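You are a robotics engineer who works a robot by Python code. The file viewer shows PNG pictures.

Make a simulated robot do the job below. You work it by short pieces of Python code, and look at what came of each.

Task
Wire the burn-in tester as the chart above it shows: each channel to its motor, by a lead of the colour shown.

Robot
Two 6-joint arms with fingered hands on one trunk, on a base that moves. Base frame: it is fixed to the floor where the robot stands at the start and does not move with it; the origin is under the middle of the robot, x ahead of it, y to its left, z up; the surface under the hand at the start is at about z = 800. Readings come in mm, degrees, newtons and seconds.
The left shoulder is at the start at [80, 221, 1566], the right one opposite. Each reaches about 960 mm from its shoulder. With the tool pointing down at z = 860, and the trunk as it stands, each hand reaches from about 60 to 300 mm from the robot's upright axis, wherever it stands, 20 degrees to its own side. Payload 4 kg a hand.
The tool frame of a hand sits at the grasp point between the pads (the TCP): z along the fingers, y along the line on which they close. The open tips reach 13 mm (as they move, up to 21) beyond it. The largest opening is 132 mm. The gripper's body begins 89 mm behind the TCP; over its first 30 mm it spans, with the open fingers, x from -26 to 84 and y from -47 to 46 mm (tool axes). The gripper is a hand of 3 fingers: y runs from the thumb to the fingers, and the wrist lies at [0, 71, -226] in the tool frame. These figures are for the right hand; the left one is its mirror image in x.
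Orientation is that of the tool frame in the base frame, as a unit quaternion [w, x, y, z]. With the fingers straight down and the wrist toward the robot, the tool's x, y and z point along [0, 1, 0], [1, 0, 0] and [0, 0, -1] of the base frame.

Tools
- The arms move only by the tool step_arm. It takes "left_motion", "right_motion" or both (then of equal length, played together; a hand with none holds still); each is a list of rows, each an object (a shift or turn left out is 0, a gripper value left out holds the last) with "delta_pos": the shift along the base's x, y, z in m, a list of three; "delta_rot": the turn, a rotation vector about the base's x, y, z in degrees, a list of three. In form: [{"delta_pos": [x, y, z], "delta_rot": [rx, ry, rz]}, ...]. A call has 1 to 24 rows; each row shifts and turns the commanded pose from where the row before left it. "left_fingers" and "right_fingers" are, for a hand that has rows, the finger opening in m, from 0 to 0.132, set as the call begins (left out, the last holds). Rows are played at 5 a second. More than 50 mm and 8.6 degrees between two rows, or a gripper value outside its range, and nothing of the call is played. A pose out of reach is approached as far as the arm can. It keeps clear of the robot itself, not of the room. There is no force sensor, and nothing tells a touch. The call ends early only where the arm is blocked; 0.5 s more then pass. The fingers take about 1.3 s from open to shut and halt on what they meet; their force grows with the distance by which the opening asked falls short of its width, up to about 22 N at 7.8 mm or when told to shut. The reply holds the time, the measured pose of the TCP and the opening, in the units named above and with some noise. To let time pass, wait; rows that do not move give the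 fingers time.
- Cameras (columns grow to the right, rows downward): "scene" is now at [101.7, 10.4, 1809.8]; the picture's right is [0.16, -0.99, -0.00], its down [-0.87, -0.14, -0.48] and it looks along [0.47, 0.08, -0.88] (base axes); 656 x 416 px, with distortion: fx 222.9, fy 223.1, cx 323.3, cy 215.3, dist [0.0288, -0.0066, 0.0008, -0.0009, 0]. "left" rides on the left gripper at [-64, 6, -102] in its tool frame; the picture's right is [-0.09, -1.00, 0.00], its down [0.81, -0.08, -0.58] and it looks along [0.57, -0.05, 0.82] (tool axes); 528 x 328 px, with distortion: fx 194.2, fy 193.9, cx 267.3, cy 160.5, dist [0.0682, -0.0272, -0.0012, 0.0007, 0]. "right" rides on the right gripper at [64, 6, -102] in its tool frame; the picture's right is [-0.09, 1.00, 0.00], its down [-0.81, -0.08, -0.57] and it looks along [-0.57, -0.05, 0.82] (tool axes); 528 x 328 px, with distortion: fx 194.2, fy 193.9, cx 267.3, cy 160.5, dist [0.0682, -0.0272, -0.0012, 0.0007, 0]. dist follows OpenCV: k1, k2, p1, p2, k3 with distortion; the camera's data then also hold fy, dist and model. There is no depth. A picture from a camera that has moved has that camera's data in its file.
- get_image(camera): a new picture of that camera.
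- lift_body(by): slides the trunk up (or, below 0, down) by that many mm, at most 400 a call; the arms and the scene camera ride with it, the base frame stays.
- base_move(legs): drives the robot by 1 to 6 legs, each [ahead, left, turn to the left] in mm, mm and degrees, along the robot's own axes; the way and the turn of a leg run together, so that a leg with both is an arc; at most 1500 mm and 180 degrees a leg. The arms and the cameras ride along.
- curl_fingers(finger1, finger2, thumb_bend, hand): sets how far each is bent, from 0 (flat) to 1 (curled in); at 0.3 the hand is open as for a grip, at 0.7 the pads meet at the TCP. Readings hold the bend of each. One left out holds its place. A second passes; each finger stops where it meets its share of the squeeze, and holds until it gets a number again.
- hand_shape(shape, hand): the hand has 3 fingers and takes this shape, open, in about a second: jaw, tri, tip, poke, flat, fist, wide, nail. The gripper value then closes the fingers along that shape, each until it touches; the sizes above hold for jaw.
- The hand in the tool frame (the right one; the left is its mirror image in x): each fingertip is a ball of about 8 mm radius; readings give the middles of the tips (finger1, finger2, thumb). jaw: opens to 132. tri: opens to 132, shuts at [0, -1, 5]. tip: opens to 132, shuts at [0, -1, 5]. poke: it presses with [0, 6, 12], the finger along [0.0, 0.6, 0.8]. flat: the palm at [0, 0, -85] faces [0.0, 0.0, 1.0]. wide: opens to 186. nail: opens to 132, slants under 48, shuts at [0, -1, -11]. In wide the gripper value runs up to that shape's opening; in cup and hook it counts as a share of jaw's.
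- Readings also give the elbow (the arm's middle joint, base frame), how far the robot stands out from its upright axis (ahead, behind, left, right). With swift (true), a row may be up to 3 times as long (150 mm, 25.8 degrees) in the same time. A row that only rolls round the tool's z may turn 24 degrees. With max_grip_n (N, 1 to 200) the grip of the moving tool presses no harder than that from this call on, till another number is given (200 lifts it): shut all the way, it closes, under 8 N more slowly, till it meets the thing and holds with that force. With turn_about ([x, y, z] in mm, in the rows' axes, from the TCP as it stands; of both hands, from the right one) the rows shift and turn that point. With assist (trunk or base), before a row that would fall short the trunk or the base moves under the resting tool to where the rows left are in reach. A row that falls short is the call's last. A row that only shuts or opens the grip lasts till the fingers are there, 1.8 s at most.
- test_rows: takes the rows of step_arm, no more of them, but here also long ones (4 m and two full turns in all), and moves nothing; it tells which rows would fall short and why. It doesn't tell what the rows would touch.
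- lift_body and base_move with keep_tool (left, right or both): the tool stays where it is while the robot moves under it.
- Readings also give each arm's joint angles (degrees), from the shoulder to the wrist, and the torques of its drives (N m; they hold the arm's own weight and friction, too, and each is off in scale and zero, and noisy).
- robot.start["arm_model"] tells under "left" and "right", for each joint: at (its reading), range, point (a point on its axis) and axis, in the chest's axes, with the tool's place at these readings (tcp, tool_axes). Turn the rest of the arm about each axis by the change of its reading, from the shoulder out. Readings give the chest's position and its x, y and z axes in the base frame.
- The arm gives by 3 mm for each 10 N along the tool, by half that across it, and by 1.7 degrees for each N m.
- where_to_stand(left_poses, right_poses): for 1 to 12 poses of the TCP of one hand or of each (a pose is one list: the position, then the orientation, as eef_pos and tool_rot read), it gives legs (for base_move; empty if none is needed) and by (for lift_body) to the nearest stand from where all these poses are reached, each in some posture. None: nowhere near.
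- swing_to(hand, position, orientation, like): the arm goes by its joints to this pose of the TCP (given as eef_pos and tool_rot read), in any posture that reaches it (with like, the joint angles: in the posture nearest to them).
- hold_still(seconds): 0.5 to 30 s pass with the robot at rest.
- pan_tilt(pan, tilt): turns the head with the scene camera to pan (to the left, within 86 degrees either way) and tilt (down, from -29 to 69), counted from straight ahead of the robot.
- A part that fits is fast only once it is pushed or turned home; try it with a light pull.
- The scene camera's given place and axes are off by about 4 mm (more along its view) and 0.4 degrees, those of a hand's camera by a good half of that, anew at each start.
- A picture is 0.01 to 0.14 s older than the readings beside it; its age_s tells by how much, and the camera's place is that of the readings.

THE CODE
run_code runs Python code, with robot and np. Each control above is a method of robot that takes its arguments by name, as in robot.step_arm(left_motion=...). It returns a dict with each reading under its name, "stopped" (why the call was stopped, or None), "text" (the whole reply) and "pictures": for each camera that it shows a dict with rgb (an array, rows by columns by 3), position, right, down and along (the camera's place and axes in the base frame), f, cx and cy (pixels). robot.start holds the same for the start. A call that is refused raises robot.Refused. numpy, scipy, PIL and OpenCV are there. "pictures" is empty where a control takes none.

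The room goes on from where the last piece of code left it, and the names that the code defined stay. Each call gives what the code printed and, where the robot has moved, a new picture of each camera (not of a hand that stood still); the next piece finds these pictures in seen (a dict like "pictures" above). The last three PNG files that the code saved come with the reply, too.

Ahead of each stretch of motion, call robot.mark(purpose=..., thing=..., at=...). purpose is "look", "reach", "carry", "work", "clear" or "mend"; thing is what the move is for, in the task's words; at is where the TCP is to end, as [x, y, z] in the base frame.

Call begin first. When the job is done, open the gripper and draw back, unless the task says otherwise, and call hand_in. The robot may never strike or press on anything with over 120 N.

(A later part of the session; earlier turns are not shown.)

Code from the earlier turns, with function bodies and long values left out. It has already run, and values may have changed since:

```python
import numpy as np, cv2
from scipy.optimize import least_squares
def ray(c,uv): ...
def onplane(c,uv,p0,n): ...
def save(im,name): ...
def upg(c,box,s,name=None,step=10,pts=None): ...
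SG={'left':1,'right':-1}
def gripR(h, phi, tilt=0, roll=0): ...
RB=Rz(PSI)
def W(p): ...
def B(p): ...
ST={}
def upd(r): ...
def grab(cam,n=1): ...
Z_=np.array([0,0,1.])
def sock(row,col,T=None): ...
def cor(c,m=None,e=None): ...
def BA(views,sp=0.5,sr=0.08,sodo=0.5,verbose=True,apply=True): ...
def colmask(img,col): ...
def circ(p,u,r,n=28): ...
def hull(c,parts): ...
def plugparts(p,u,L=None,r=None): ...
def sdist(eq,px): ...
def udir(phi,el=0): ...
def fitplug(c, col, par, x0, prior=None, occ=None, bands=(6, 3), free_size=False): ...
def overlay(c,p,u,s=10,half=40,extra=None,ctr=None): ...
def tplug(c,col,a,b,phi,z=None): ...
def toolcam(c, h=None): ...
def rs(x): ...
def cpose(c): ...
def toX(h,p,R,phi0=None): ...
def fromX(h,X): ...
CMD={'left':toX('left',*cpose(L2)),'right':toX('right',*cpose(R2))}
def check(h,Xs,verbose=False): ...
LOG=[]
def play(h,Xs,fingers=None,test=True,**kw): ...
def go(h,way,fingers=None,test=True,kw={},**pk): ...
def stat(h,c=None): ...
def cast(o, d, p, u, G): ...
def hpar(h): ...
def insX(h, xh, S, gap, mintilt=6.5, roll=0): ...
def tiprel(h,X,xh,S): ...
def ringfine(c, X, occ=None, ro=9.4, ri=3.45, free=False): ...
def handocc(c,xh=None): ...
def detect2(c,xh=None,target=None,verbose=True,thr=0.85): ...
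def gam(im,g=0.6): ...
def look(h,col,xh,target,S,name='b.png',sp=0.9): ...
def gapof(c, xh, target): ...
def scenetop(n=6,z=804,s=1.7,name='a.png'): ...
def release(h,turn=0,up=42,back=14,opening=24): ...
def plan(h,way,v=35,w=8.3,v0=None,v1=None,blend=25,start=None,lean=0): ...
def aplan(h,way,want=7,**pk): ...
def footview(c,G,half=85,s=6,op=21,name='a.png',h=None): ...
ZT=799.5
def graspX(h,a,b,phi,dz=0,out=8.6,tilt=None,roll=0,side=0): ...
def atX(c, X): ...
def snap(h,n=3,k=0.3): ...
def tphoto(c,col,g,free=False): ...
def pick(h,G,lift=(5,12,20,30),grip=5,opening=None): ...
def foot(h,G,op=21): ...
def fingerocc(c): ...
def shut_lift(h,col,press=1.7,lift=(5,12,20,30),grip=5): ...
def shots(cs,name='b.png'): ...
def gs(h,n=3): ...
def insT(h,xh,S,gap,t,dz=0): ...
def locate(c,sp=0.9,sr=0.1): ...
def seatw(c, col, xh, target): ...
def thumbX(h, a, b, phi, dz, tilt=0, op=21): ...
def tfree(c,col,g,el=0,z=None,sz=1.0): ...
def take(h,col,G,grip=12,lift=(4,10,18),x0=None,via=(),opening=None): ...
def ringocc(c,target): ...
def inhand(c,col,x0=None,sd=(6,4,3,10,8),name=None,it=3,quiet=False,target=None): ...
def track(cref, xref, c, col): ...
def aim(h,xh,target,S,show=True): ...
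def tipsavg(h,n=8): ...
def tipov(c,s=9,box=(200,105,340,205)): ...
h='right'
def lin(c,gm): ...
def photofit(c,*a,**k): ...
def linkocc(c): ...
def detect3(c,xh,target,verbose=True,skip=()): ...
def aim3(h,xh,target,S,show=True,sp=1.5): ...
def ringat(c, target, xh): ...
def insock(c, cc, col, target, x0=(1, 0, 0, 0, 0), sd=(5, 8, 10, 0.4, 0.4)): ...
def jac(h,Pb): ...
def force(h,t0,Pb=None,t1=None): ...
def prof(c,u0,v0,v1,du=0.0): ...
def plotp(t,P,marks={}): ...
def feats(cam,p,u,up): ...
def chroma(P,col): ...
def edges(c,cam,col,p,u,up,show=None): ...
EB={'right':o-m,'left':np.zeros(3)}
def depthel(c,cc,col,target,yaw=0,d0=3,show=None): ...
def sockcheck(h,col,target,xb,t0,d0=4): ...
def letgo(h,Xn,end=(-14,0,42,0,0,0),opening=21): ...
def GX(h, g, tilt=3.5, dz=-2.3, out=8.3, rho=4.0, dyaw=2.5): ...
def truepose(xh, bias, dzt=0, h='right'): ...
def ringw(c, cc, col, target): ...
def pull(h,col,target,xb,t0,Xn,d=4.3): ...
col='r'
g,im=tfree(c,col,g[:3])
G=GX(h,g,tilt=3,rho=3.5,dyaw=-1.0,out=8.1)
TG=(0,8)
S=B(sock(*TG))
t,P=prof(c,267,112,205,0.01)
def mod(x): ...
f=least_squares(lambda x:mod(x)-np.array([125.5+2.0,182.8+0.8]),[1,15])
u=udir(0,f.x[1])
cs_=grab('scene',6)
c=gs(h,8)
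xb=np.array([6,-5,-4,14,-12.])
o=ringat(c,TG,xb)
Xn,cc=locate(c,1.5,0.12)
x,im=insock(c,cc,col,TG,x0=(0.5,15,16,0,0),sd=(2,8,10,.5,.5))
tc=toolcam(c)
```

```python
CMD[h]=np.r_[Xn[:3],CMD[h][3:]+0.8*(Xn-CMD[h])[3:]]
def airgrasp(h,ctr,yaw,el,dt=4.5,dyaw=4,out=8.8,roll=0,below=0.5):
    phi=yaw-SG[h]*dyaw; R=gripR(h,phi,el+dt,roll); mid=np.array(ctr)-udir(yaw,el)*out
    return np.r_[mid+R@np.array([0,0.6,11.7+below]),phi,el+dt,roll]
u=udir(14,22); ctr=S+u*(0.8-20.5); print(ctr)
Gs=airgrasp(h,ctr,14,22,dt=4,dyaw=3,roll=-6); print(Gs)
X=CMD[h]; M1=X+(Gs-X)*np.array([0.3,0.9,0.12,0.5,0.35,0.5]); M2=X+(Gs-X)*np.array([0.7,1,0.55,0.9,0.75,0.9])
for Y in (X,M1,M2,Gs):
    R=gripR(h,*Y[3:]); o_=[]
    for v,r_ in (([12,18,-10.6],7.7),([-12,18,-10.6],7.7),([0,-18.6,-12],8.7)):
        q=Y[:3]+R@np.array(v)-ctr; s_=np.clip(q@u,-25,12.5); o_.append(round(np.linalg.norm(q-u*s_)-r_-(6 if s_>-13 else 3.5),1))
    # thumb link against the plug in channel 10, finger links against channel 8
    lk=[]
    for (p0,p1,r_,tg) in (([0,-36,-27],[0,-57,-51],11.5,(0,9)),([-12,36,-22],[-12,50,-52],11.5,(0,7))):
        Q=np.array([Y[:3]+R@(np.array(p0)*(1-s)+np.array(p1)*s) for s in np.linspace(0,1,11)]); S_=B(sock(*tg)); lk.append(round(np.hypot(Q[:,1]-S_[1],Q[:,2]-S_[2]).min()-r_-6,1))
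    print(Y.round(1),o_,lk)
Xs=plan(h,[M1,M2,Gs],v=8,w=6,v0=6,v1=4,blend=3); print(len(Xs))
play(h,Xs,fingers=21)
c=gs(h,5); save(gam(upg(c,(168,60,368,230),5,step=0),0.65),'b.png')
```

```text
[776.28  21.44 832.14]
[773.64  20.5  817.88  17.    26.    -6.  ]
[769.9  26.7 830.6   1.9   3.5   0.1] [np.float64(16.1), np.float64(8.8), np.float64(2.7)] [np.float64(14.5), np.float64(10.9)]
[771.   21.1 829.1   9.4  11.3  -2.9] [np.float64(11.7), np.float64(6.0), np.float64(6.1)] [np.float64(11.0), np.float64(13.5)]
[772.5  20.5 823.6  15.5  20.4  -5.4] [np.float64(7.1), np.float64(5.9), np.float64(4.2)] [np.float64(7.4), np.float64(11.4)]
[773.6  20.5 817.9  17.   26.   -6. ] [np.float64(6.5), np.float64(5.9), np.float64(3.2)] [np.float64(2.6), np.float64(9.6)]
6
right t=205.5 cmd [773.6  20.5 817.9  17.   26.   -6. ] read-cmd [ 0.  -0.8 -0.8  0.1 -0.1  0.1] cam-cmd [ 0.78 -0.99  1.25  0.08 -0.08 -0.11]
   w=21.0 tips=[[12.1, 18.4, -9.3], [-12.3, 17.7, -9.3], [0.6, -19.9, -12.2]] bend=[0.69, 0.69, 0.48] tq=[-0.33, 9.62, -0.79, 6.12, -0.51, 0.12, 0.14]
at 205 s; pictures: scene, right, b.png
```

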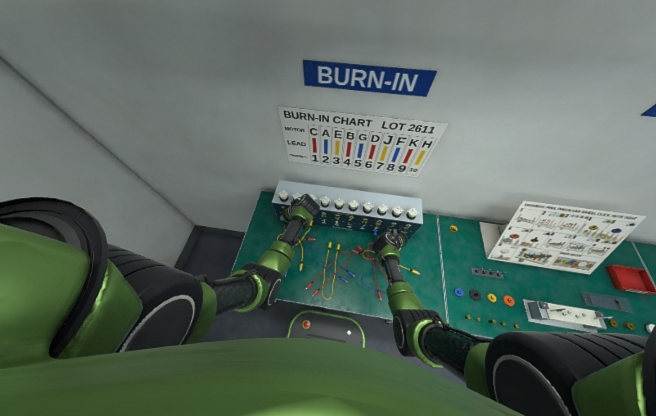

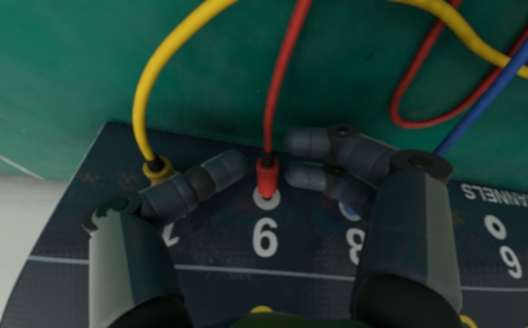

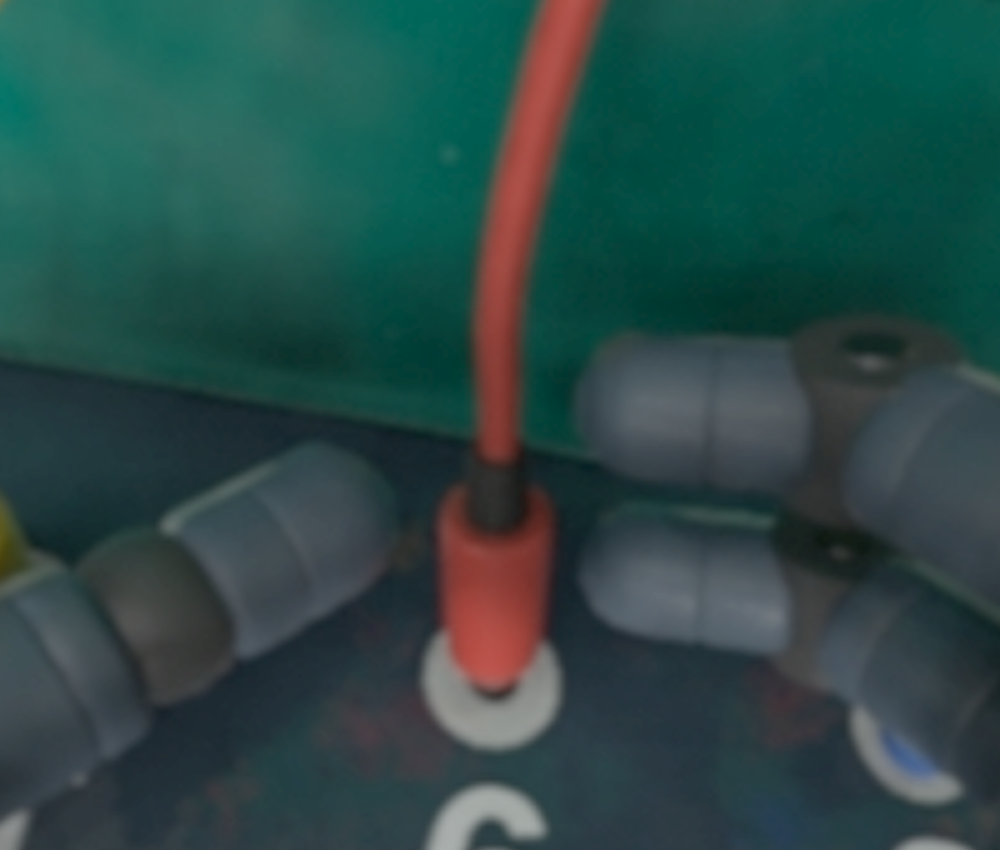

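```python
cc_prev=cc; c_prevrgb=cc['rgb']
c=gs(h,8); xb=np.array([10,-0.6,-14,-3,12.])
o=ringat(c,TG,xb); detect3(c,xb,TG)
if not any((r,k)==TG for r,k,_ in c['det']): c['det'].append((*TG,o[0]))
Xn,cc=locate(c,1.5,0.12); print(Xn,Xn-CMD[h])
x,im=insock(c,cc,col,TG,x0=(0.5,14,14,0,0),sd=(2,8,10,.5,.5))
save(gam(im,0.6),'a.png')
# triangulate the end of the relief from both views
def tri(cams,uvs):
    A=np.zeros((3,3));b=np.zeros(3)
    for cm,uv in zip(cams,uvs):
        d=ray(cm,np.array(uv,float)).ravel(); d/=np.linalg.norm(d); M=np.eye(3)-np.outer(d,d); A+=M; b+=M@cm['position']
    return B(np.linalg.solve(A,b))
u=udir(x[1],x[2]); o2,m2=edges(c,cc,col,W(S+u*(x[0]-20.5)),RB@u,Z_,show='b.png'); print(o2,m2)
u=udir(13.8,19.4); o1,m1=edges(cc_prev,cc_prev,col,W(S+u*(-0.3-20.5)),RB@u,Z_); print(o1,m1)
def mod2(x):
    u=udir(14,x[1]); r=[]
    for cm in (cc_prev,cc):
        f=feats(cm,W(S+[0,0,x[2]]+u*(x[0]-20.5)),RB@u,Z_); r+=[f['relend'][1],f['relbase'][1],f['front'][1]]
    return np.array(r)
f=least_squares(lambda x:np.r_[mod2(x)-np.r_[o1-EB['right'],o2-EB['right']],x[2]/0.7*0.3],[1,15,0]); print(f.x,f.fun)
```

```text
right t=205.5 cmd [773.6  20.5 817.9  17.   26.   -6. ] read-cmd [ 0.  -0.8 -0.8  0.1 -0.1  0.1] cam-cmd [ 0.78 -0.99  1.25  0.08 -0.08 -0.11]
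   w=21.0 tips=[[12.1, 18.4, -9.3], [-12.3, 17.7, -9.3], [0.6, -19.9, -12.2]] bend=[0.69, 0.69, 0.48] tq=[-0.33, 9.62, -0.79, 6.12, -0.51, 0.12, 0.14]
 ring 0 6 0.97 [-2.89  1.79] r [9.26 3.02] 0.78 1.0
 ring 0 9 0.71 [-0.55  1.78] r [9.22 3.56] 0.64 0.6
[772.96  19.78 817.86  17.11  25.9   -6.1 ] [-0.68 -0.73 -0.02  0.11 -0.1  -0.1 ]
in socket: depth,yaw,el,db,dz [ 0.19 12.51 15.42  0.05 -0.12] rms 4.2
[151.77 167.97 196.77] [152.87 167.5  196.58]
[126.56 144.16 182.46] [126.96 143.33 181.22]
[-0.77 14.17  0.98] [ 0.06  0.18 -0.22  0.23 -0.35  0.03  0.42]
at 205 s; pictures: a.png, b.png
```

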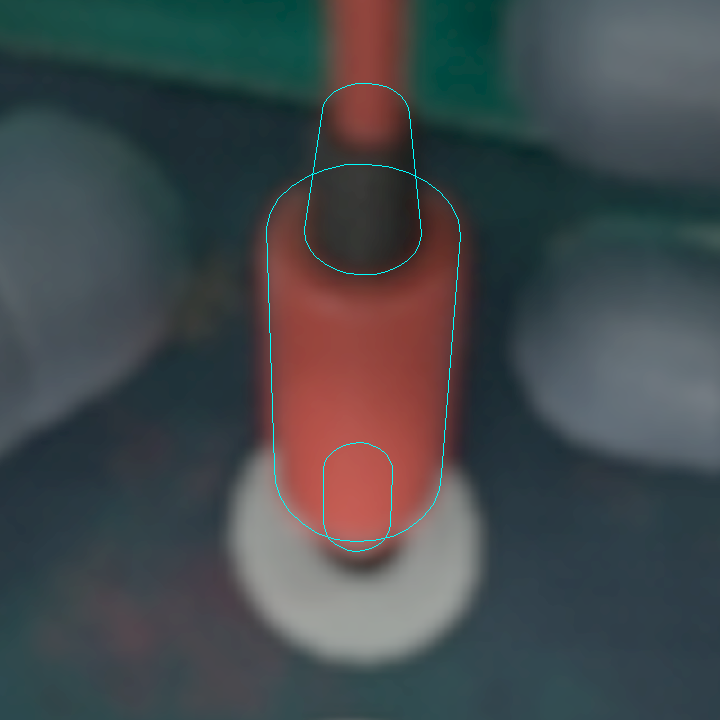

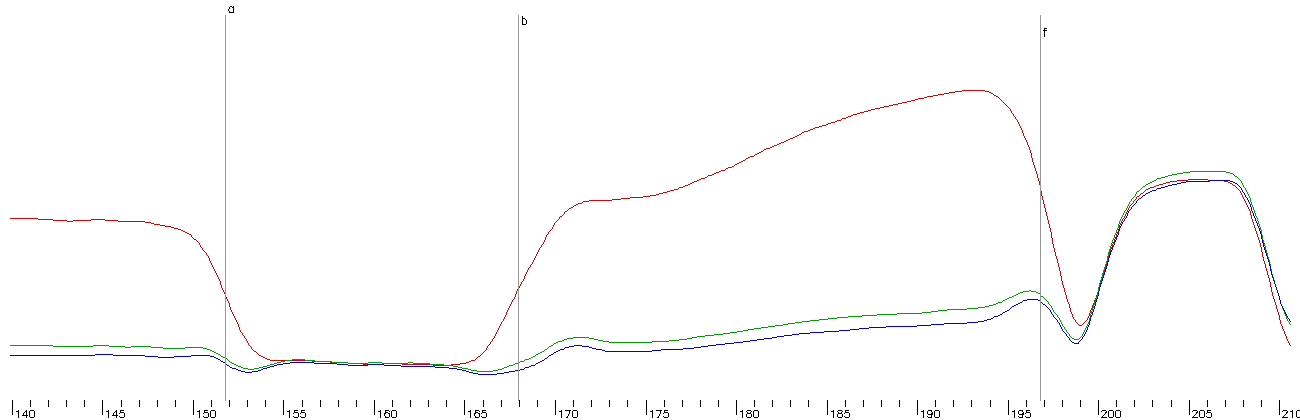

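```python
CMD[h]=np.r_[Xn[:3],CMD[h][3:]+0.8*(Xn-CMD[h])[3:]]
ctr=np.array([774.0,21.3,834.6])
Gs=airgrasp(h,ctr,13,14.5,dt=5,dyaw=4,roll=-3,below=0.3,out=8.8); print(Gs)
go(h,[Gs],v=5,w=5)
c0=gs(h,4)
upd(robot.step_arm(right_motion=[{'delta_pos':[0,0,0]}],right_fingers=0.0,max_grip_n=14))
c=gs(h,8); shots((c0,c))
xb=np.array([8.8,-1,-11.7,-5,5.])
o=ringat(c,TG,xb); detect3(c,xb,TG)
if not any((r,k)==TG for r,k,_ in c['det']): c['det'].append((*TG,o[0]))
Xn,cc=locate(c,1.5,0.12); print(Xn,Xn-CMD[h])
x,im=insock(c,cc,col,TG,x0=(0.2,12,14,0,0),sd=(2,8,10,.5,.5)); save(gam(im,0.6),'a.png')
depthel(c,cc,col,TG,x[1],0)
```

```text
[769.53  20.56 821.07  17.    19.5   -3.  ]
right t=206.4 cmd [769.5  20.6 821.1  17.   19.5  -3. ] read-cmd [ 2.2  0.2 -1.9  0.3 -0.1 -0.1] cam-cmd [ 0.95  0.4   0.33  0.27 -0.1  -0.23]
   w=21.4 tips=[[12.1, 18.4, -9.3], [-12.3, 17.7, -9.3], [0.6, -19.9, -12.2]] bend=[0.69, 0.69, 0.48] tq=[-0.35, 10.98, -0.84, 6.25, -0.37, 0.05, 0.08]
right t=207.6 cmd [769.5  20.6 821.1  17.   19.5  -3. ] read-cmd [ 2.4  0.4 -1.6  0.3 -0.1 -0.1] cam-cmd [ 1.19  0.97  0.74  0.33 -0.1  -0.26]
   w=6.1 tips=[[12.1, 8.5, -12.1], [-12.1, 10.8, -11.1], [1.1, -9.9, -14.3]] bend=[0.75, 0.73, 0.56] tq=[-0.56, 9.82, -1.07, 6.13, -0.58, -0.07, 0.1]
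 ring 0 6 0.96 [-1.34  1.13] r [9.32 3.06] 0.84 1.0
 ring 0 9 0.67 [-0.25  1.37] r [9.27 3.42] 0.77 0.66
[769.94  21.66 820.84  17.31  19.4   -3.2 ] [ 0.41  1.09 -0.23  0.31 -0.1  -0.2 ]
in socket: depth,yaw,el,db,dz [ 0.14 11.95 13.96 -0.01 -0.03] rms 4.0
edges: depth 1.8 el 9.8 resid [-2.56  3.41 -0.63]
at 208 s; pictures: scene, right, b.png, a.png
```

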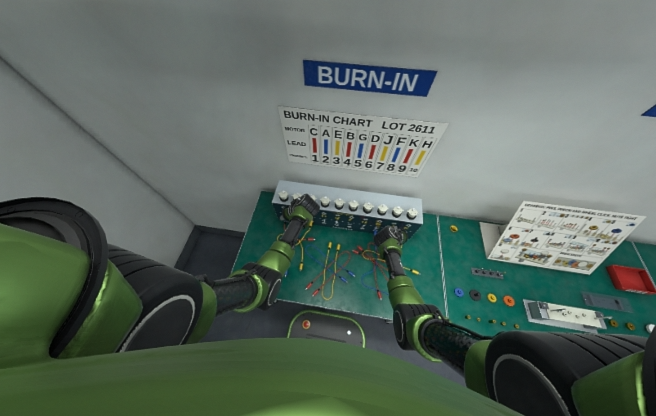

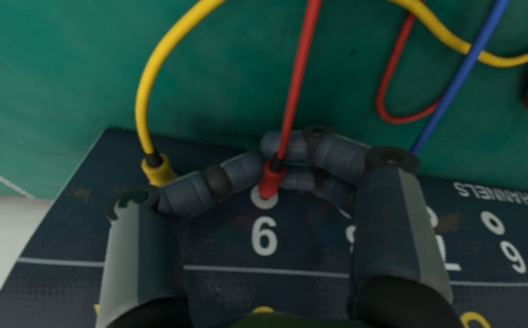

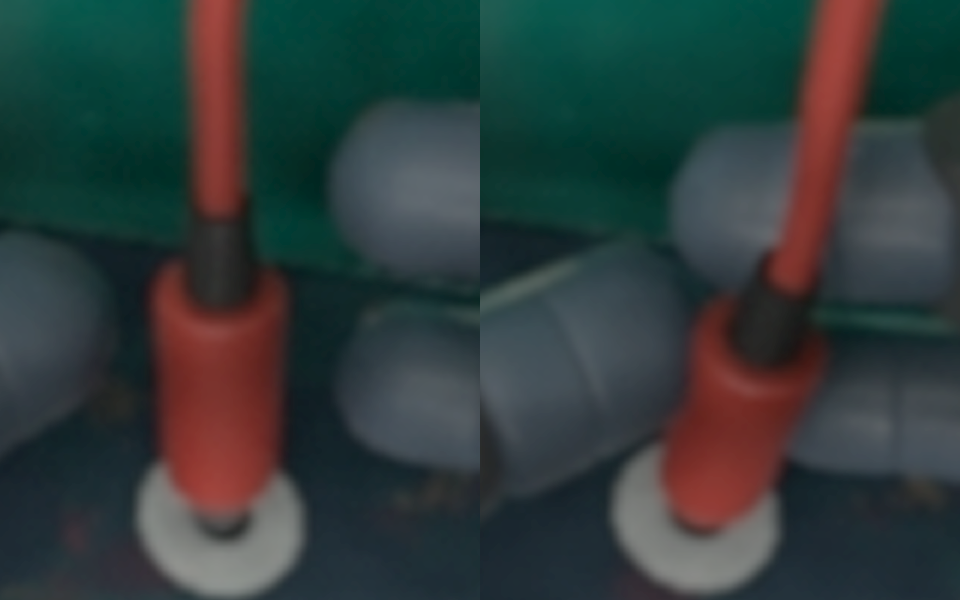

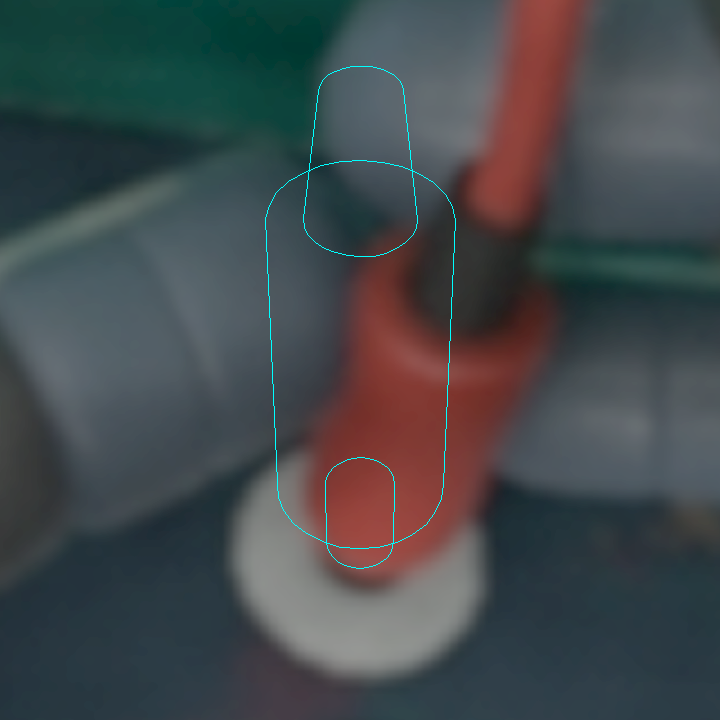

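```python
def fingerocc2(c):  # here the plug hides the fingers, so mask nothing but leave their pixels to the background model
    return np.zeros(c['rgb'].shape[:2],bool)
_fo=fingerocc; fingerocc=fingerocc2
x,im=insock(c,cc,col,TG,x0=(0.2,-2,2,0,0),sd=(2,8,10,.5,.5))
fingerocc=_fo
u=udir(x[1],x[2]); ctr=S+u*(x[0]-20.5)
print(depthel(c,cc,col,TG,x[1],0,show='b.png'))
save(gam(im,0.6),'a.png')
R=gripR(h,*Xn[3:])
for t_ in c['tips']:
    q=Xn[:3]+R@np.array(t_)-ctr; s_=q@u; r_=q-u*s_; print('along',s_.round(1),'lat',r_[1].round(1),'up',r_[2].round(1),'dist',np.linalg.norm(r_).round(1))
```

```text
in socket: depth,yaw,el,db,dz [0.47 1.21 4.58 0.12 0.04] rms 3.7
edges: depth 1.2 el 3.4 resid [ 0.07 -0.09  0.02]
[1.18 3.43]
along -22.2 lat 0.6 up -8.4 dist 8.5
along -0.2 lat 9.6 up -3.2 dist 10.1
along -7.5 lat -14.1 up -2.8 dist 14.4
at 208 s; pictures: b.png, a.png
```

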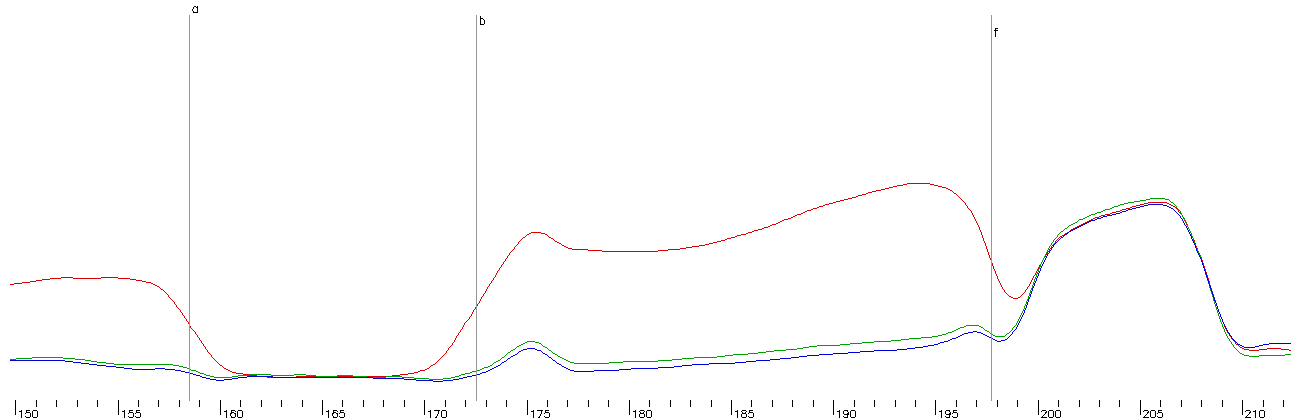

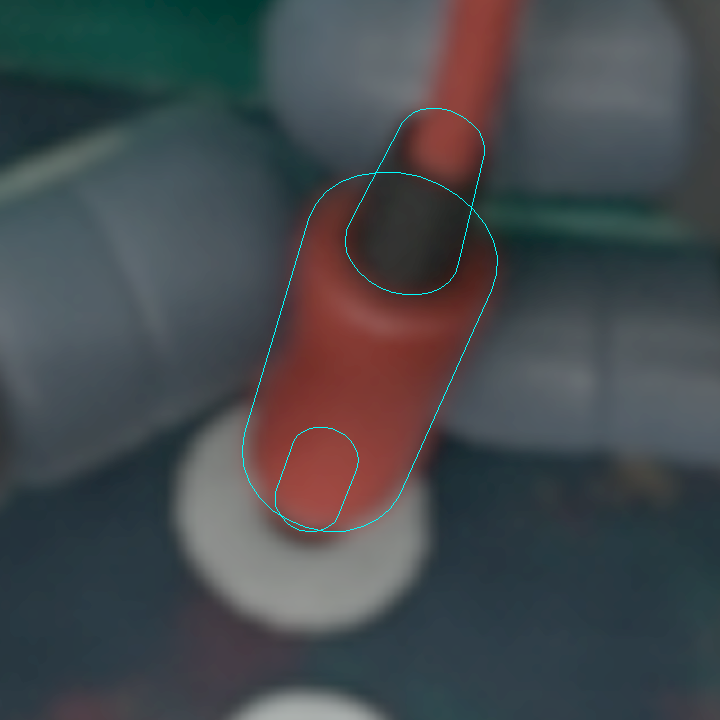

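```python
X=CMD[h].copy(); t0=list(ST[h+'_joint torques'])
robot.mark(purpose='work',thing='red plug into channel 9',at=W(X[:3]+[8,0,1]).round().tolist())
play(h,[X]+[X+[da,db,dz,0,0,0] for da,db,dz in ((0.5,0.2,0.6),(2.5,0.5,1.2),(4.5,0.8,1.6),(6.5,1.0,1.8))],test=False)
xb=np.array([11,-0.5,-14,-16,16.])
c,Xn,x=sockcheck(h,col,TG,xb,t0,4)
```

```text
right t=209.2 cmd [776.   21.6 822.9  17.   19.5  -3. ] read-cmd [-0.2  0.3 -0.6  0.3 -0.1 -0.1] cam-cmd [ 1.71  0.43 -1.16  0.24 -0.04 -0.24]
   w=0.2 tips=[[12.4, 4.4, -12.2], [-11.6, 4.9, -11.7], [-0.9, -4.8, -15.4]] bend=[0.77, 0.76, 0.61] tq=[-0.25, 13.31, -0.92, 7.07, -0.84, 0.36, 0.36]
rings [(0, 6), (0, 7), (0, 9)] actual [776.3  21.1 822.8  17.3  19.4  -3.3] -cmd [ 0.3 -0.4 -0.1  0.3 -0.1 -0.3]
force by hand [ 4.3 -0.8 -0.9] resid [ 0.13 -0.92  0.18  0.01  0.02  0.02]
edges: depth 5.5 el -0.1 resid [-1.08  1.54 -0.37]
at 210 s; pictures: scene, right, b.png
```

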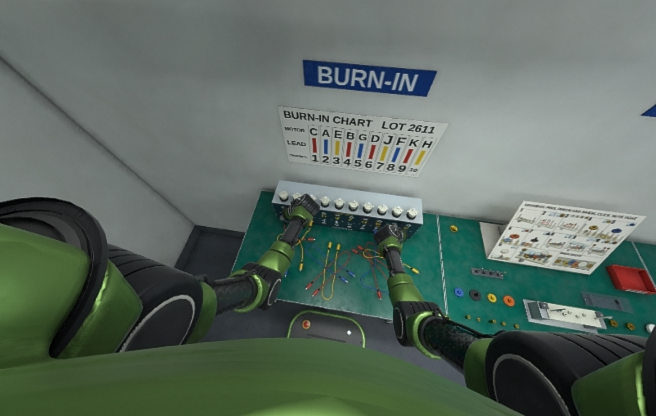

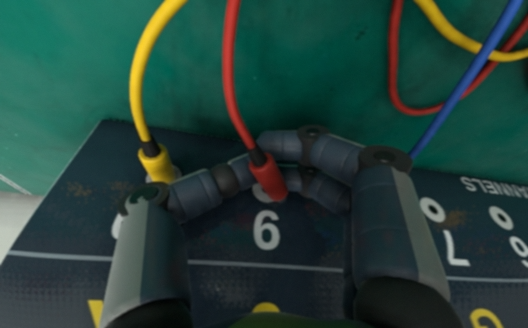

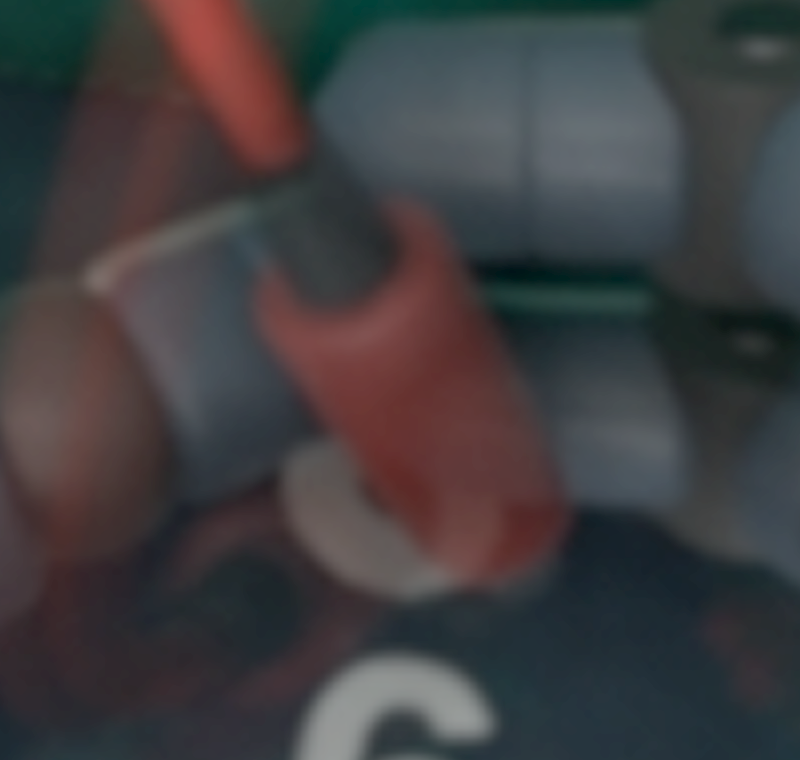

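```python
import re
print(len(LOG)); print(LOG[0][:1500])
for i,t_ in enumerate(LOG[:40]):
    m=re.search(r'left_eef_pos[^\]]*\]',t_); w=re.search(r'left_gripper_width[^,;\n]*',t_); f=re.search(r'left_fingertips.*?\]\]',t_); tm=re.search(r'time[^,;\n]*',t_)
    print(i,tm and tm.group(0),m and m.group(0),w and w.group(0),f and f.group(0))
c=gs(h,5); save(gam(upg(c,(168,60,368,230),5,step=0),0.65),'b.png')
```

```text
103
time: 12.4
left_eef_pos: [718.8, 205.1, 815.0]
left_tool_rot: [0.03, 0.712, -0.701, 0.033]
left_gripper_width: 20.6
left_shape: nail
left_bend: [0.69, 0.69, 0.48]
left_fingertips: [[-11.3, 18.3, -11.2], [10.9, 18.6, -10.6], [-0.3, -19.9, -12.5]]
left_joint angles: [-8.6, -16.0, 0.0, 85.6, -26.5, -34.5, -132.0]
left_joint torques: [-1.34, 1.95, -0.05, 4.55, 0.04, 0.66, -0.07]
left_elbow: [373.7, 371.0, 1195.7]
right_eef_pos: [578.9, -296.2, 925.4]
right_tool_rot: [0.214, 0.909, 0.357, 0.021]
right_gripper_width: 26.5
right_shape: nail
right_bend: [0.67, 0.67, 0.48]
right_fingertips: [[11.3, 21.3, -11.6], [-12.2, 21.8, -10.9], [0.5, -22.5, -12.4]]
right_joint angles: [12.2, -5.7, 0.0, 97.1, -1.5, -108.4, 17.5]
right_joint torques: [-0.57, 6.73, -0.88, 6.59, -0.02, -0.08, 0.07]
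right_elbow: [286.3, -76.6, 1187.4]
left joints allow a turn about the tool's z of: [10.0, -330.0]
trunk travel left (down, up): [-819.0, 21.0]
robot x, y, heading: [287.3, 156.0, -19.4]
stands out: [483.0, 290.0, 302.0, 365.0]
chest position: [285.8, 154.9, 1566.1]
chest axes: [[0.943, -0.3329, -0.0012], [0.3329, 0.943, 0.0001], [0.0011, -0.0005, 1.0]]
head pan, tilt: [9.3, 61.3]
0 time: 12.4 left_eef_pos: [718.8, 205.1, 815.0] left_gripper_width: 20.6 left_fingertips: [[-11.3, 18.3, -11.2], [10.9, 18.6, -10.6], [-0.3, -19.9, -12.5]]
1 time: 13.7 left_eef_pos: [717.7, 204.3, 798.3] left_gripper_width: 20.5 left_fingertips: [[-11.3, 18.3, -11.2], [10.9, 18.6, -10.6], [-0.2, -19.1, -12.7]]
2 time: 14.5 left_eef_pos: [717.4, 204.4, 798.7] left_gripper_width: 20.9 left_fingertips: [[-12.0, 18.8, -10.9], [10.9, 18.6, -10.6], [-0.6, -18.5, -12.6]]
3 time: 18.2 left_eef_pos: [717.4, 207.3, 844.1] left_gripper_width: 5.8 left_fingertips: [[-11.1, 10.8, -10.7], [11.3, 11.3, -9.4], [-0.4, -11.9, -12.0]]
4 time: 20.7 left_eef_pos: [873.6, 243.5, 831.9] left_gripper_width: 5.3 left_fingertips: [[-12.2, 10.0, -11.0], [11.9, 10.5, -9.9], [-0.2, -11.2, -12.9]]
5 time: 21.7 left_eef_pos: [890.1, 239.5, 832.0] left_gripper_width: 5.3 left_fingertips: [[-12.2, 10.0, -11.0], [11.9, 10.5, -9.9], [-0.2, -11.2, -12.9]]
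6 time: 23.2 left_eef_pos: [897.9, 237.0, 831.0] left_gripper_width: 5.9 left_fingertips: [[-12.2, 10.0, -11.0], [12.4, 11.2, -10.9], [-0.2, -11.2, -12.9]]
7 time: 24.3 left_eef_pos: [902.1, 235.4, 830.9] left_gripper_width: 5.7 left_fingertips: [[-11.7, 10.8, -11.7], [12.4, 11.2, -10.9], [0.6, -10.1, -13.9]]
8 time: 25.1 left_eef_pos: [902.5, 234.2, 831.2] left_gripper_width: 5.6 left_fingertips: [[-11.7, 10.8, -11.7], [12.4, 11.2, -10.9], [0.6, -10.1, -13.9]]
9 time: 25.9 left_eef_pos: [901.0, 235.6, 831.0] left_gripper_width: 5.4 left_fingertips: [[-11.7, 10.8, -11.7], [12.4, 11.2, -10.9], [0.6, -10.1, -13.9]]
10 time: 26.4 left_eef_pos: [900.7, 235.6, 830.9] left_gripper_width: 5.4 left_fingertips: [[-11.3, 9.6, -10.8], [12.4, 11.2, -10.9], [0.6, -10.1, -13.9]]
11 time: 28.8 left_eef_pos: [886.2, 240.5, 872.6] left_gripper_width: 24.4 left_fingertips: [[-11.6, 19.8, -11.4], [11.8, 20.6, -10.1], [-0.2, -20.8, -11.7]]
12 time: 34.2 left_eef_pos: [662.6, 271.0, 828.8] left_gripper_width: 21.2 left_fingertips: [[-11.9, 17.9, -10.2], [11.3, 19.0, -11.4], [-0.2, -19.0, -12.8]]
13 time: 35.0 left_eef_pos: [662.9, 272.4, 851.6] left_gripper_width: 21.2 left_fingertips: [[-11.9, 17.9, -10.2], [11.3, 19.0, -11.4], [-0.2, -19.0, -12.8]]
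14 time: 39.4 left_eef_pos: [663.2, 271.2, 840.4] left_gripper_width: 21.0 left_fingertips: [[-11.8, 17.7, 5.3], [11.8, 17.9, 4.9], [0.4, -19.8, 3.9]]
15 time: 40.7 left_eef_pos: [663.8, 272.8, 815.4] left_gripper_width: 21.3 left_fingertips: [[-11.8, 17.7, 5.3], [11.8, 17.9, 4.9], [0.4, -19.8, 3.9]]
16 time: 43.6 left_eef_pos: [663.0, 274.3, 843.6] left_gripper_width: 0.0 left_fingertips: [[-12.3, 5.4, 5.1], [11.9, 5.2, 4.3], [0.0, -4.8, 3.9]]
17 time: 49.8 left_eef_pos: [639.4, 271.7, 823.6] left_gripper_width: 21.7 left_fingertips: [[-11.9, 19.2, -11.0], [11.8, 19.2, -10.5], [0.0, -20.3, -12.1]]
18 time: 51.9 left_eef_pos: [662.3, 272.7, 799.3] left_gripper_width: 21.3 left_fingertips: [[-11.9, 19.2, -11.0], [11.8, 19.2, -10.5], [0.0, -20.3, -12.1]]
19 time: 52.7 left_eef_pos: [663.5, 272.5, 799.1] left_gripper_width: 21.8 left_fingertips: [[-12.3, 18.3, -10.2], [11.8, 19.2, -10.5], [0.2, -19.0, -12.9]]
20 time: 55.0 left_eef_pos: [662.6, 272.5, 827.2] left_gripper_width: 5.3 left_fingertips: [[-11.8, 9.5, -11.6], [11.6, 8.3, -12.1], [-0.6, -9.2, -14.1]]
21 time: 56.7 left_eef_pos: [657.5, 270.7, 815.6] left_gripper_width: 20.3 left_fingertips: [[-11.8, 18.9, -10.8], [12.3, 18.2, -10.7], [-0.7, -20.2, -11.8]]
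22 time: 57.6 left_eef_pos: [660.2, 271.0, 799.8] left_gripper_width: 20.3 left_fingertips: [[-11.8, 18.9, -10.8], [12.3, 18.2, -10.7], [0.0, -18.4, -11.8]]
23 time: 59.8 left_eef_pos: [659.4, 269.6, 805.1] left_gripper_width: 5.9 left_fingertips: [[-12.2, 9.3, -10.6], [12.7, 10.3, -11.0], [0.3, -11.2, -12.9]]
24 time: 61.4 left_eef_pos: [665.4, 268.7, 854.3] left_gripper_width: 5.8 left_fingertips: [[-12.2, 9.3, -10.6], [12.7, 10.3, -11.0], [0.3, -11.2, -12.9]]
25 time: 65.2 left_eef_pos: [703.9, 185.4, 867.9] left_gripper_width: 0.0 left_fingertips: [[-11.6, 0.5, -13.9], [11.8, 10.8, -9.4], [-0.4, -8.3, -13.0]]
26 time: 70.4 left_eef_pos: [796.7, 92.1, 815.7] left_gripper_width: 0.0 left_fingertips: [[-12.1, 0.9, -13.4], [12.1, 1.5, -12.6], [-0.5, -3.7, -13.0]]
27 time: 75.0 left_eef_pos: [774.4, 101.4, 821.1] left_gripper_width: 20.9 left_fingertips: [[-12.3, 17.3, -10.7], [11.9, 19.6, -10.7], [0.0, -20.3, -11.9]]
28 time: 76.6 left_eef_pos: [792.4, 99.8, 799.0] left_gripper_width: 21.0 left_fingertips: [[-12.3, 17.3, -10.7], [11.9, 19.6, -10.7], [0.1, -18.8, -11.4]]
29 time: 79.3 left_eef_pos: [791.8, 99.5, 815.4] left_gripper_width: 7.8 left_fingertips: [[-12.6, 10.9, -10.7], [11.6, 12.1, -10.2], [0.0, -12.5, -11.9]]
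30 time: 80.3 left_eef_pos: [791.3, 100.7, 798.6] left_gripper_width: 7.8 left_fingertips: [[-12.6, 10.9, -10.7], [11.6, 12.1, -10.2], [0.0, -12.5, -11.9]]
31 time: 82.0 left_eef_pos: [788.9, 100.7, 798.7] left_gripper_width: 18.8 left_fingertips: [[-11.7, 17.1, -11.2], [11.8, 17.2, -11.4], [-0.3, -18.2, -12.7]]
32 time: 82.7 left_eef_pos: [788.2, 101.4, 798.3] left_gripper_width: 19.1 left_fingertips: [[-11.7, 17.1, -11.2], [11.8, 17.2, -11.4], [-0.3, -18.2, -12.7]]
33 time: 86.2 left_eef_pos: [842.8, 122.9, 830.2] left_gripper_width: 8.6 left_fingertips: [[-12.2, 11.6, -10.9], [12.5, 9.7, -11.3], [0.3, -11.8, -13.5]]
34 time: 87.2 left_eef_pos: [855.4, 120.0, 829.3] left_gripper_width: 8.6 left_fingertips: [[-12.2, 11.6, -10.9], [12.5, 9.7, -11.3], [0.3, -11.8, -13.5]]
35 time: 88.6 left_eef_pos: [864.0, 116.0, 829.3] left_gripper_width: 7.1 left_fingertips: [[-12.2, 11.6, -10.9], [12.5, 9.7, -11.3], [0.0, -9.7, -15.3]]
36 time: 90.2 left_eef_pos: [842.0, 116.3, 811.3] left_gripper_width: 1.5 left_fingertips: [[-12.1, 2.7, -14.0], [11.8, 10.1, -9.9], [0.3, -10.0, -12.0]]
37 time: 91.5 left_eef_pos: [841.4, 115.0, 805.9] left_gripper_width: 0.2 left_fingertips: [[-12.3, 2.0, -14.2], [12.3, 9.7, -8.4], [0.3, -10.1, -12.2]]
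38 time: 93.7 left_eef_pos: [832.6, 119.0, 807.8] left_gripper_width: 21.2 left_fingertips: [[-12.2, 18.7, -11.4], [11.7, 19.7, -11.2], [-0.4, -18.7, -11.8]]
39 time: 94.8 left_eef_pos: [837.0, 110.2, 817.5] left_gripper_width: 21.2 left_fingertips: [[-12.2, 18.7, -11.4], [11.7, 19.7, -11.2], [-0.4, -18.7, -11.8]]
right t=209.2 cmd [776.   21.6 822.9  17.   19.5  -3. ] read-cmd [-0.2  0.3 -0.6  0.3 -0.1 -0.1] cam-cmd [ 2.03  0.05 -0.96  0.21 -0.04 -0.24]
   w=0.2 tips=[[12.4, 4.4, -12.2], [-11.6, 4.9, -11.7], [-0.9, -4.8, -15.4]] bend=[0.77, 0.76, 0.61] tq=[-0.25, 13.31, -0.92, 7.07, -0.84, 0.36, 0.36]
at 210 s; pictures: b.png
```

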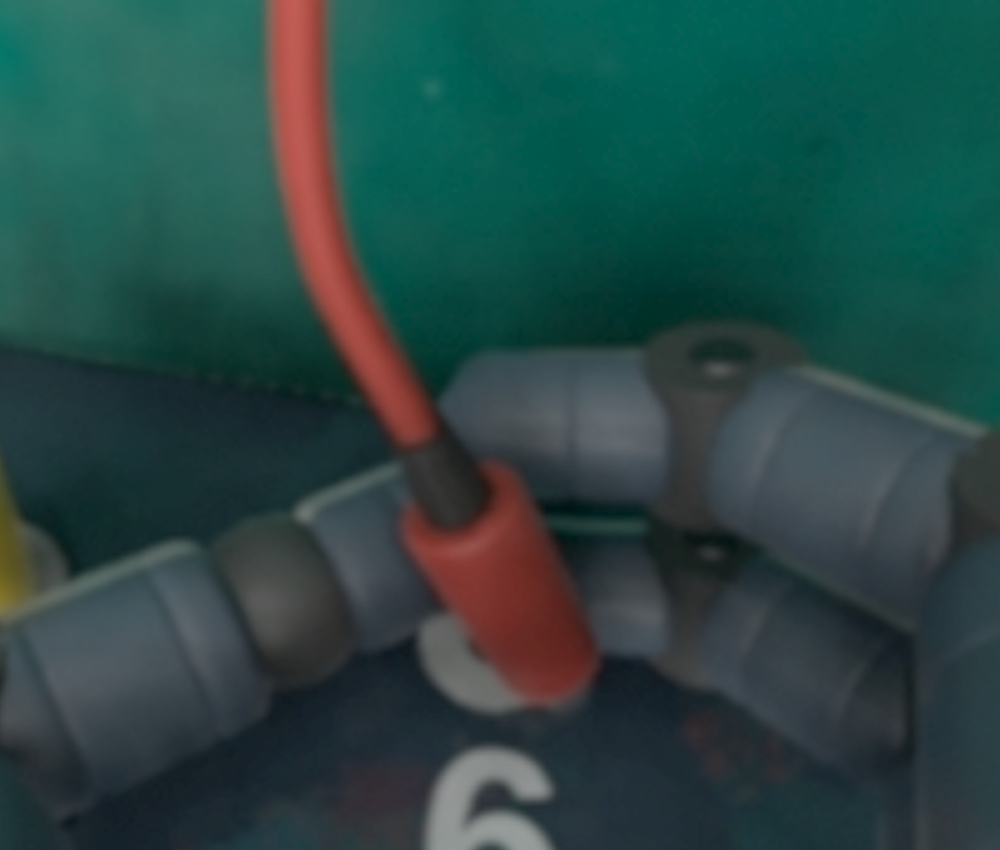

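```python
X=CMD[h].copy()
E_=np.array([728,12,799.5,6,5,0])
robot.mark(purpose='mend',thing='red plug: lay it on the mat to grip it anew',at=W(E_[:3]).round().tolist())
Xs=plan(h,[[760,21,823,14,17,-3],[735,14,815,8,10,-1],E_],v=12,v0=7,v1=5,blend=12); print(Xs.round(0))
play(h,Xs)
c0=gs(h,3)
upd(robot.step_arm(right_motion=[{'delta_pos':[0,0,0]}],right_fingers=0.021,max_grip_n=200))
c=snap(h,5); save(gam(np.hstack([upg(q,(168,60,368,230),3.6,step=0) for q in (c0,c)]),0.65),'b.png')
```

```text
[[776.  22. 823.  17.  20.  -3.]
 [767.  21. 823.  15.  18.  -3.]
 [756.  20. 821.  13.  16.  -3.]
 [745.  17. 818.  10.  13.  -2.]
 [735.  14. 813.   8.  10.  -1.]
 [730.  13. 805.   7.   7.  -0.]
 [728.  12. 800.   6.   5.   0.]]
right t=212.0 cmd [728.   12.  799.5   6.    5.    0. ] read-cmd [ 0.6 -0.4 -0.5  0.1 -0.1 -0.1] cam-cmd [ 0.75  0.45 -0.04  0.18 -0.33 -0.06]
   w=0.2 tips=[[12.4, 1.7, -12.4], [-12.2, 3.2, -11.1], [-0.5, -2.9, -14.4]] bend=[0.77, 0.77, 0.62] tq=[-0.75, 12.08, -0.79, 5.27, -0.45, -0.15, 0.01]
right t=213.8 cmd [728.   12.  799.5   6.    5.    0. ] read-cmd [ 0.5 -0.5 -0.4  0.1 -0.3 -0.1] cam-cmd [ 0.48  0.36  0.09  0.15 -0.31 -0.05]
   w=24.7 tips=[[12.3, 18.1, -10.9], [-12.7, 18.2, -10.6], [0.4, -23.2, -11.5]] bend=[0.7, 0.7, 0.48] tq=[-0.36, 11.77, -0.95, 5.74, -0.57, -0.08, 0.09]
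at 214 s; pictures: scene, right, b.png
```

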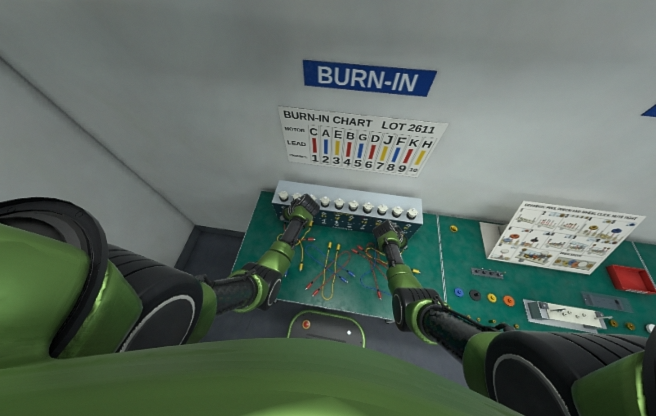

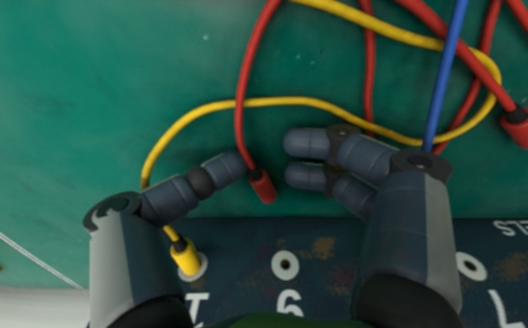

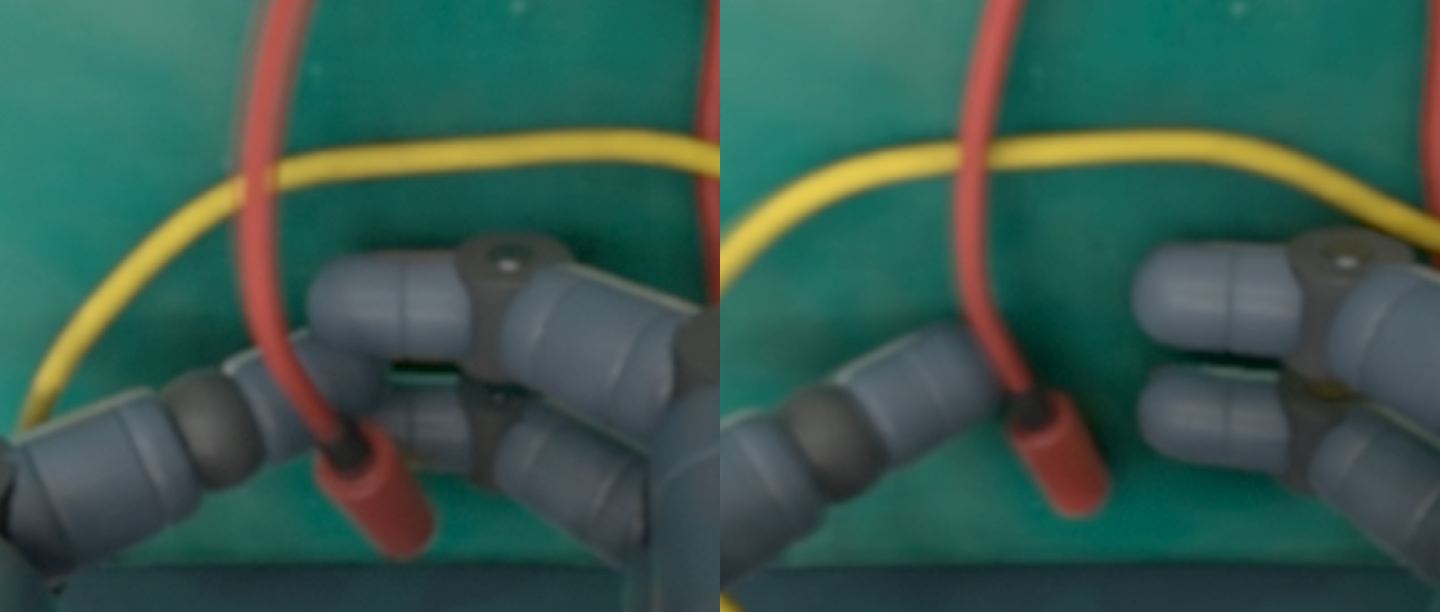

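```python
cc=cor(c); q=B(onplane(cc,np.array([[263,187.]]),W([0,0,808]),Z_)[0]); print(q)
g,im=tfree(c,col,[q[0],q[1],28],el=-12); save(gam(im,0.7),'b.png')
g2,im=tfree(c,col,[q[0],q[1],25],el=-2)
G=GX(h,g,tilt=0,rho=0,dyaw=3); print(G); footview(c,G,half=70,s=7)
```

```text
Traceback (most recent call last):
  File "code141", line 1, in <module>
    cc=cor(c); q=B(onplane(cc,np.array([[263,187.]]),W([0,0,808]),Z_)[0]); print(q)
                 ~^^^^^^^^^^^^^^^^^^^^^^^^^^^^^^^^^^^^^^^^^^^^^^^^^^^^^^^
  File "code8", line 5, in B
    def B(p): return np.asarray(p,float)@RB       # world -> bench
                     ~~~~~~~~~~~~~~~~~~~^~~
ValueError: matmul: Input operand 0 does not have enough dimensions (has 0, gufunc core with signature (n?,k),(k,m?)->(n?,m?) requires 1)
at 214 s; pictures: none, as the robot has not moved
```

```python
def pix(c,u,v,z=806): return B(np.ravel(onplane(cor(c),np.array([u,v],float),W([0,0,z]),Z_)))
q=pix(c,263,187,808); print(q)
g,im=tfree(c,col,[q[0],q[1],28],el=-12); save(gam(im,0.7),'b.png')
g2,im=tfree(c,col,[q[0],q[1],25],el=-2)
G=GX(h,g,tilt=0,rho=0,dyaw=3); print(G); footview(c,G,half=70,s=7)
```

```text
[751.98  10.12 808.  ]
on mat [752.52   9.25  19.74  -4.59  -0.05] z 806.3 rms 1.8
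on mat [752.72   9.2   19.75  -3.98  -0.03] z 806.2 rms 1.8
[744.63   6.59 794.3   22.74   0.     0.  ]
at 214 s; pictures: b.png, a.png
```

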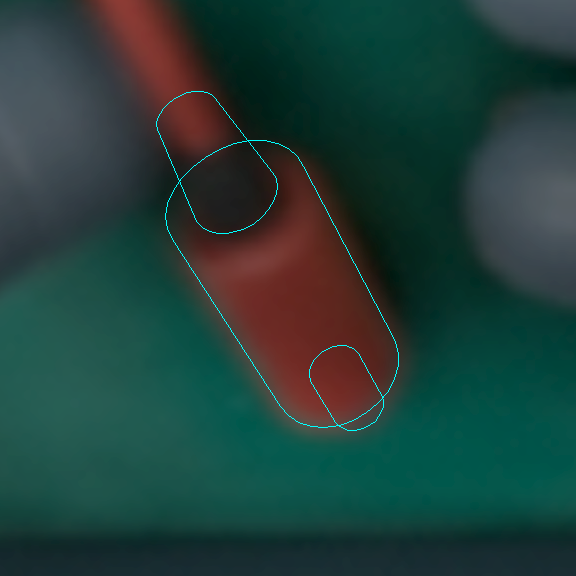

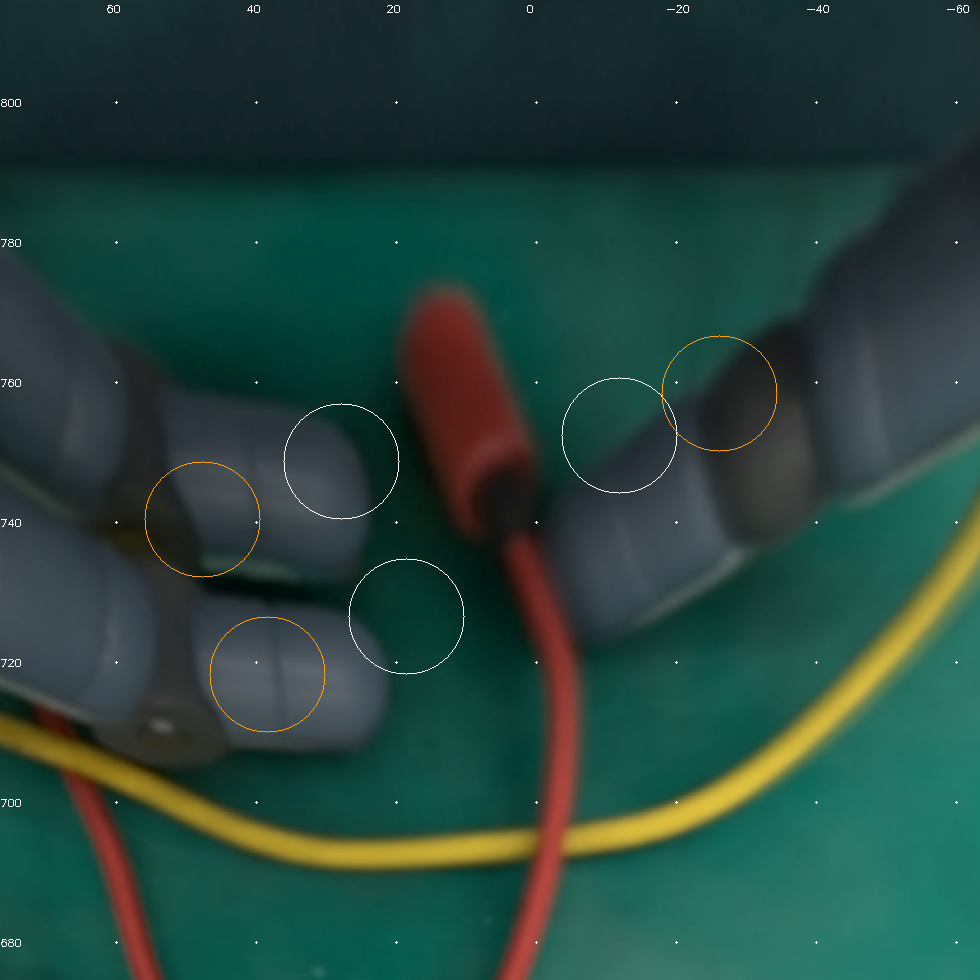

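```python
def tfree2(c,col,g,el,sz=1.0,pre=False):
    def par(x):
        e=np.radians(x[3]); zz=max(6*np.cos(e)+12.5*abs(np.sin(e)),2.5*np.cos(e)-20*np.sin(e))
        return W([x[0],x[1],ZT+zz+x[4]]),RB@udir(x[2],x[3])
    x0=np.r_[g[:3],el,0.]; sd=np.array([8,8,15,25,sz])
    x,s,e=photofit(cor(c),par,x0,lambda x:(x-x0)/sd*2,occ=fingerocc(c),steps=[.25,.25,1,1,.25],it=5)
    print('on mat',x,'z',round(par(x)[0][2],1),'rms',round(e,2))
    return np.r_[x[:3],par(x)[0][2],x[3]],overlay(cor(c),*par(x),s=8,half=36)
ims=[]
for el in (-12,-18,-24):
    q=pix(c,263,186,805.5+12.5*np.sin(np.radians(-el))); g,im=tfree2(c,col,[q[0],q[1],19],el); ims.append(im)
save(gam(np.hstack(ims),0.6),'b.png')
```

```text
on mat [751.96   8.64  18.02  -5.71  -0.05] z 806.7 rms 1.76
on mat [751.76   8.54  17.75  -6.12  -0.03] z 806.8 rms 1.77
on mat [751.61   8.49  17.6   -6.37  -0.02] z 806.8 rms 1.77
at 214 s; pictures: b.png
```

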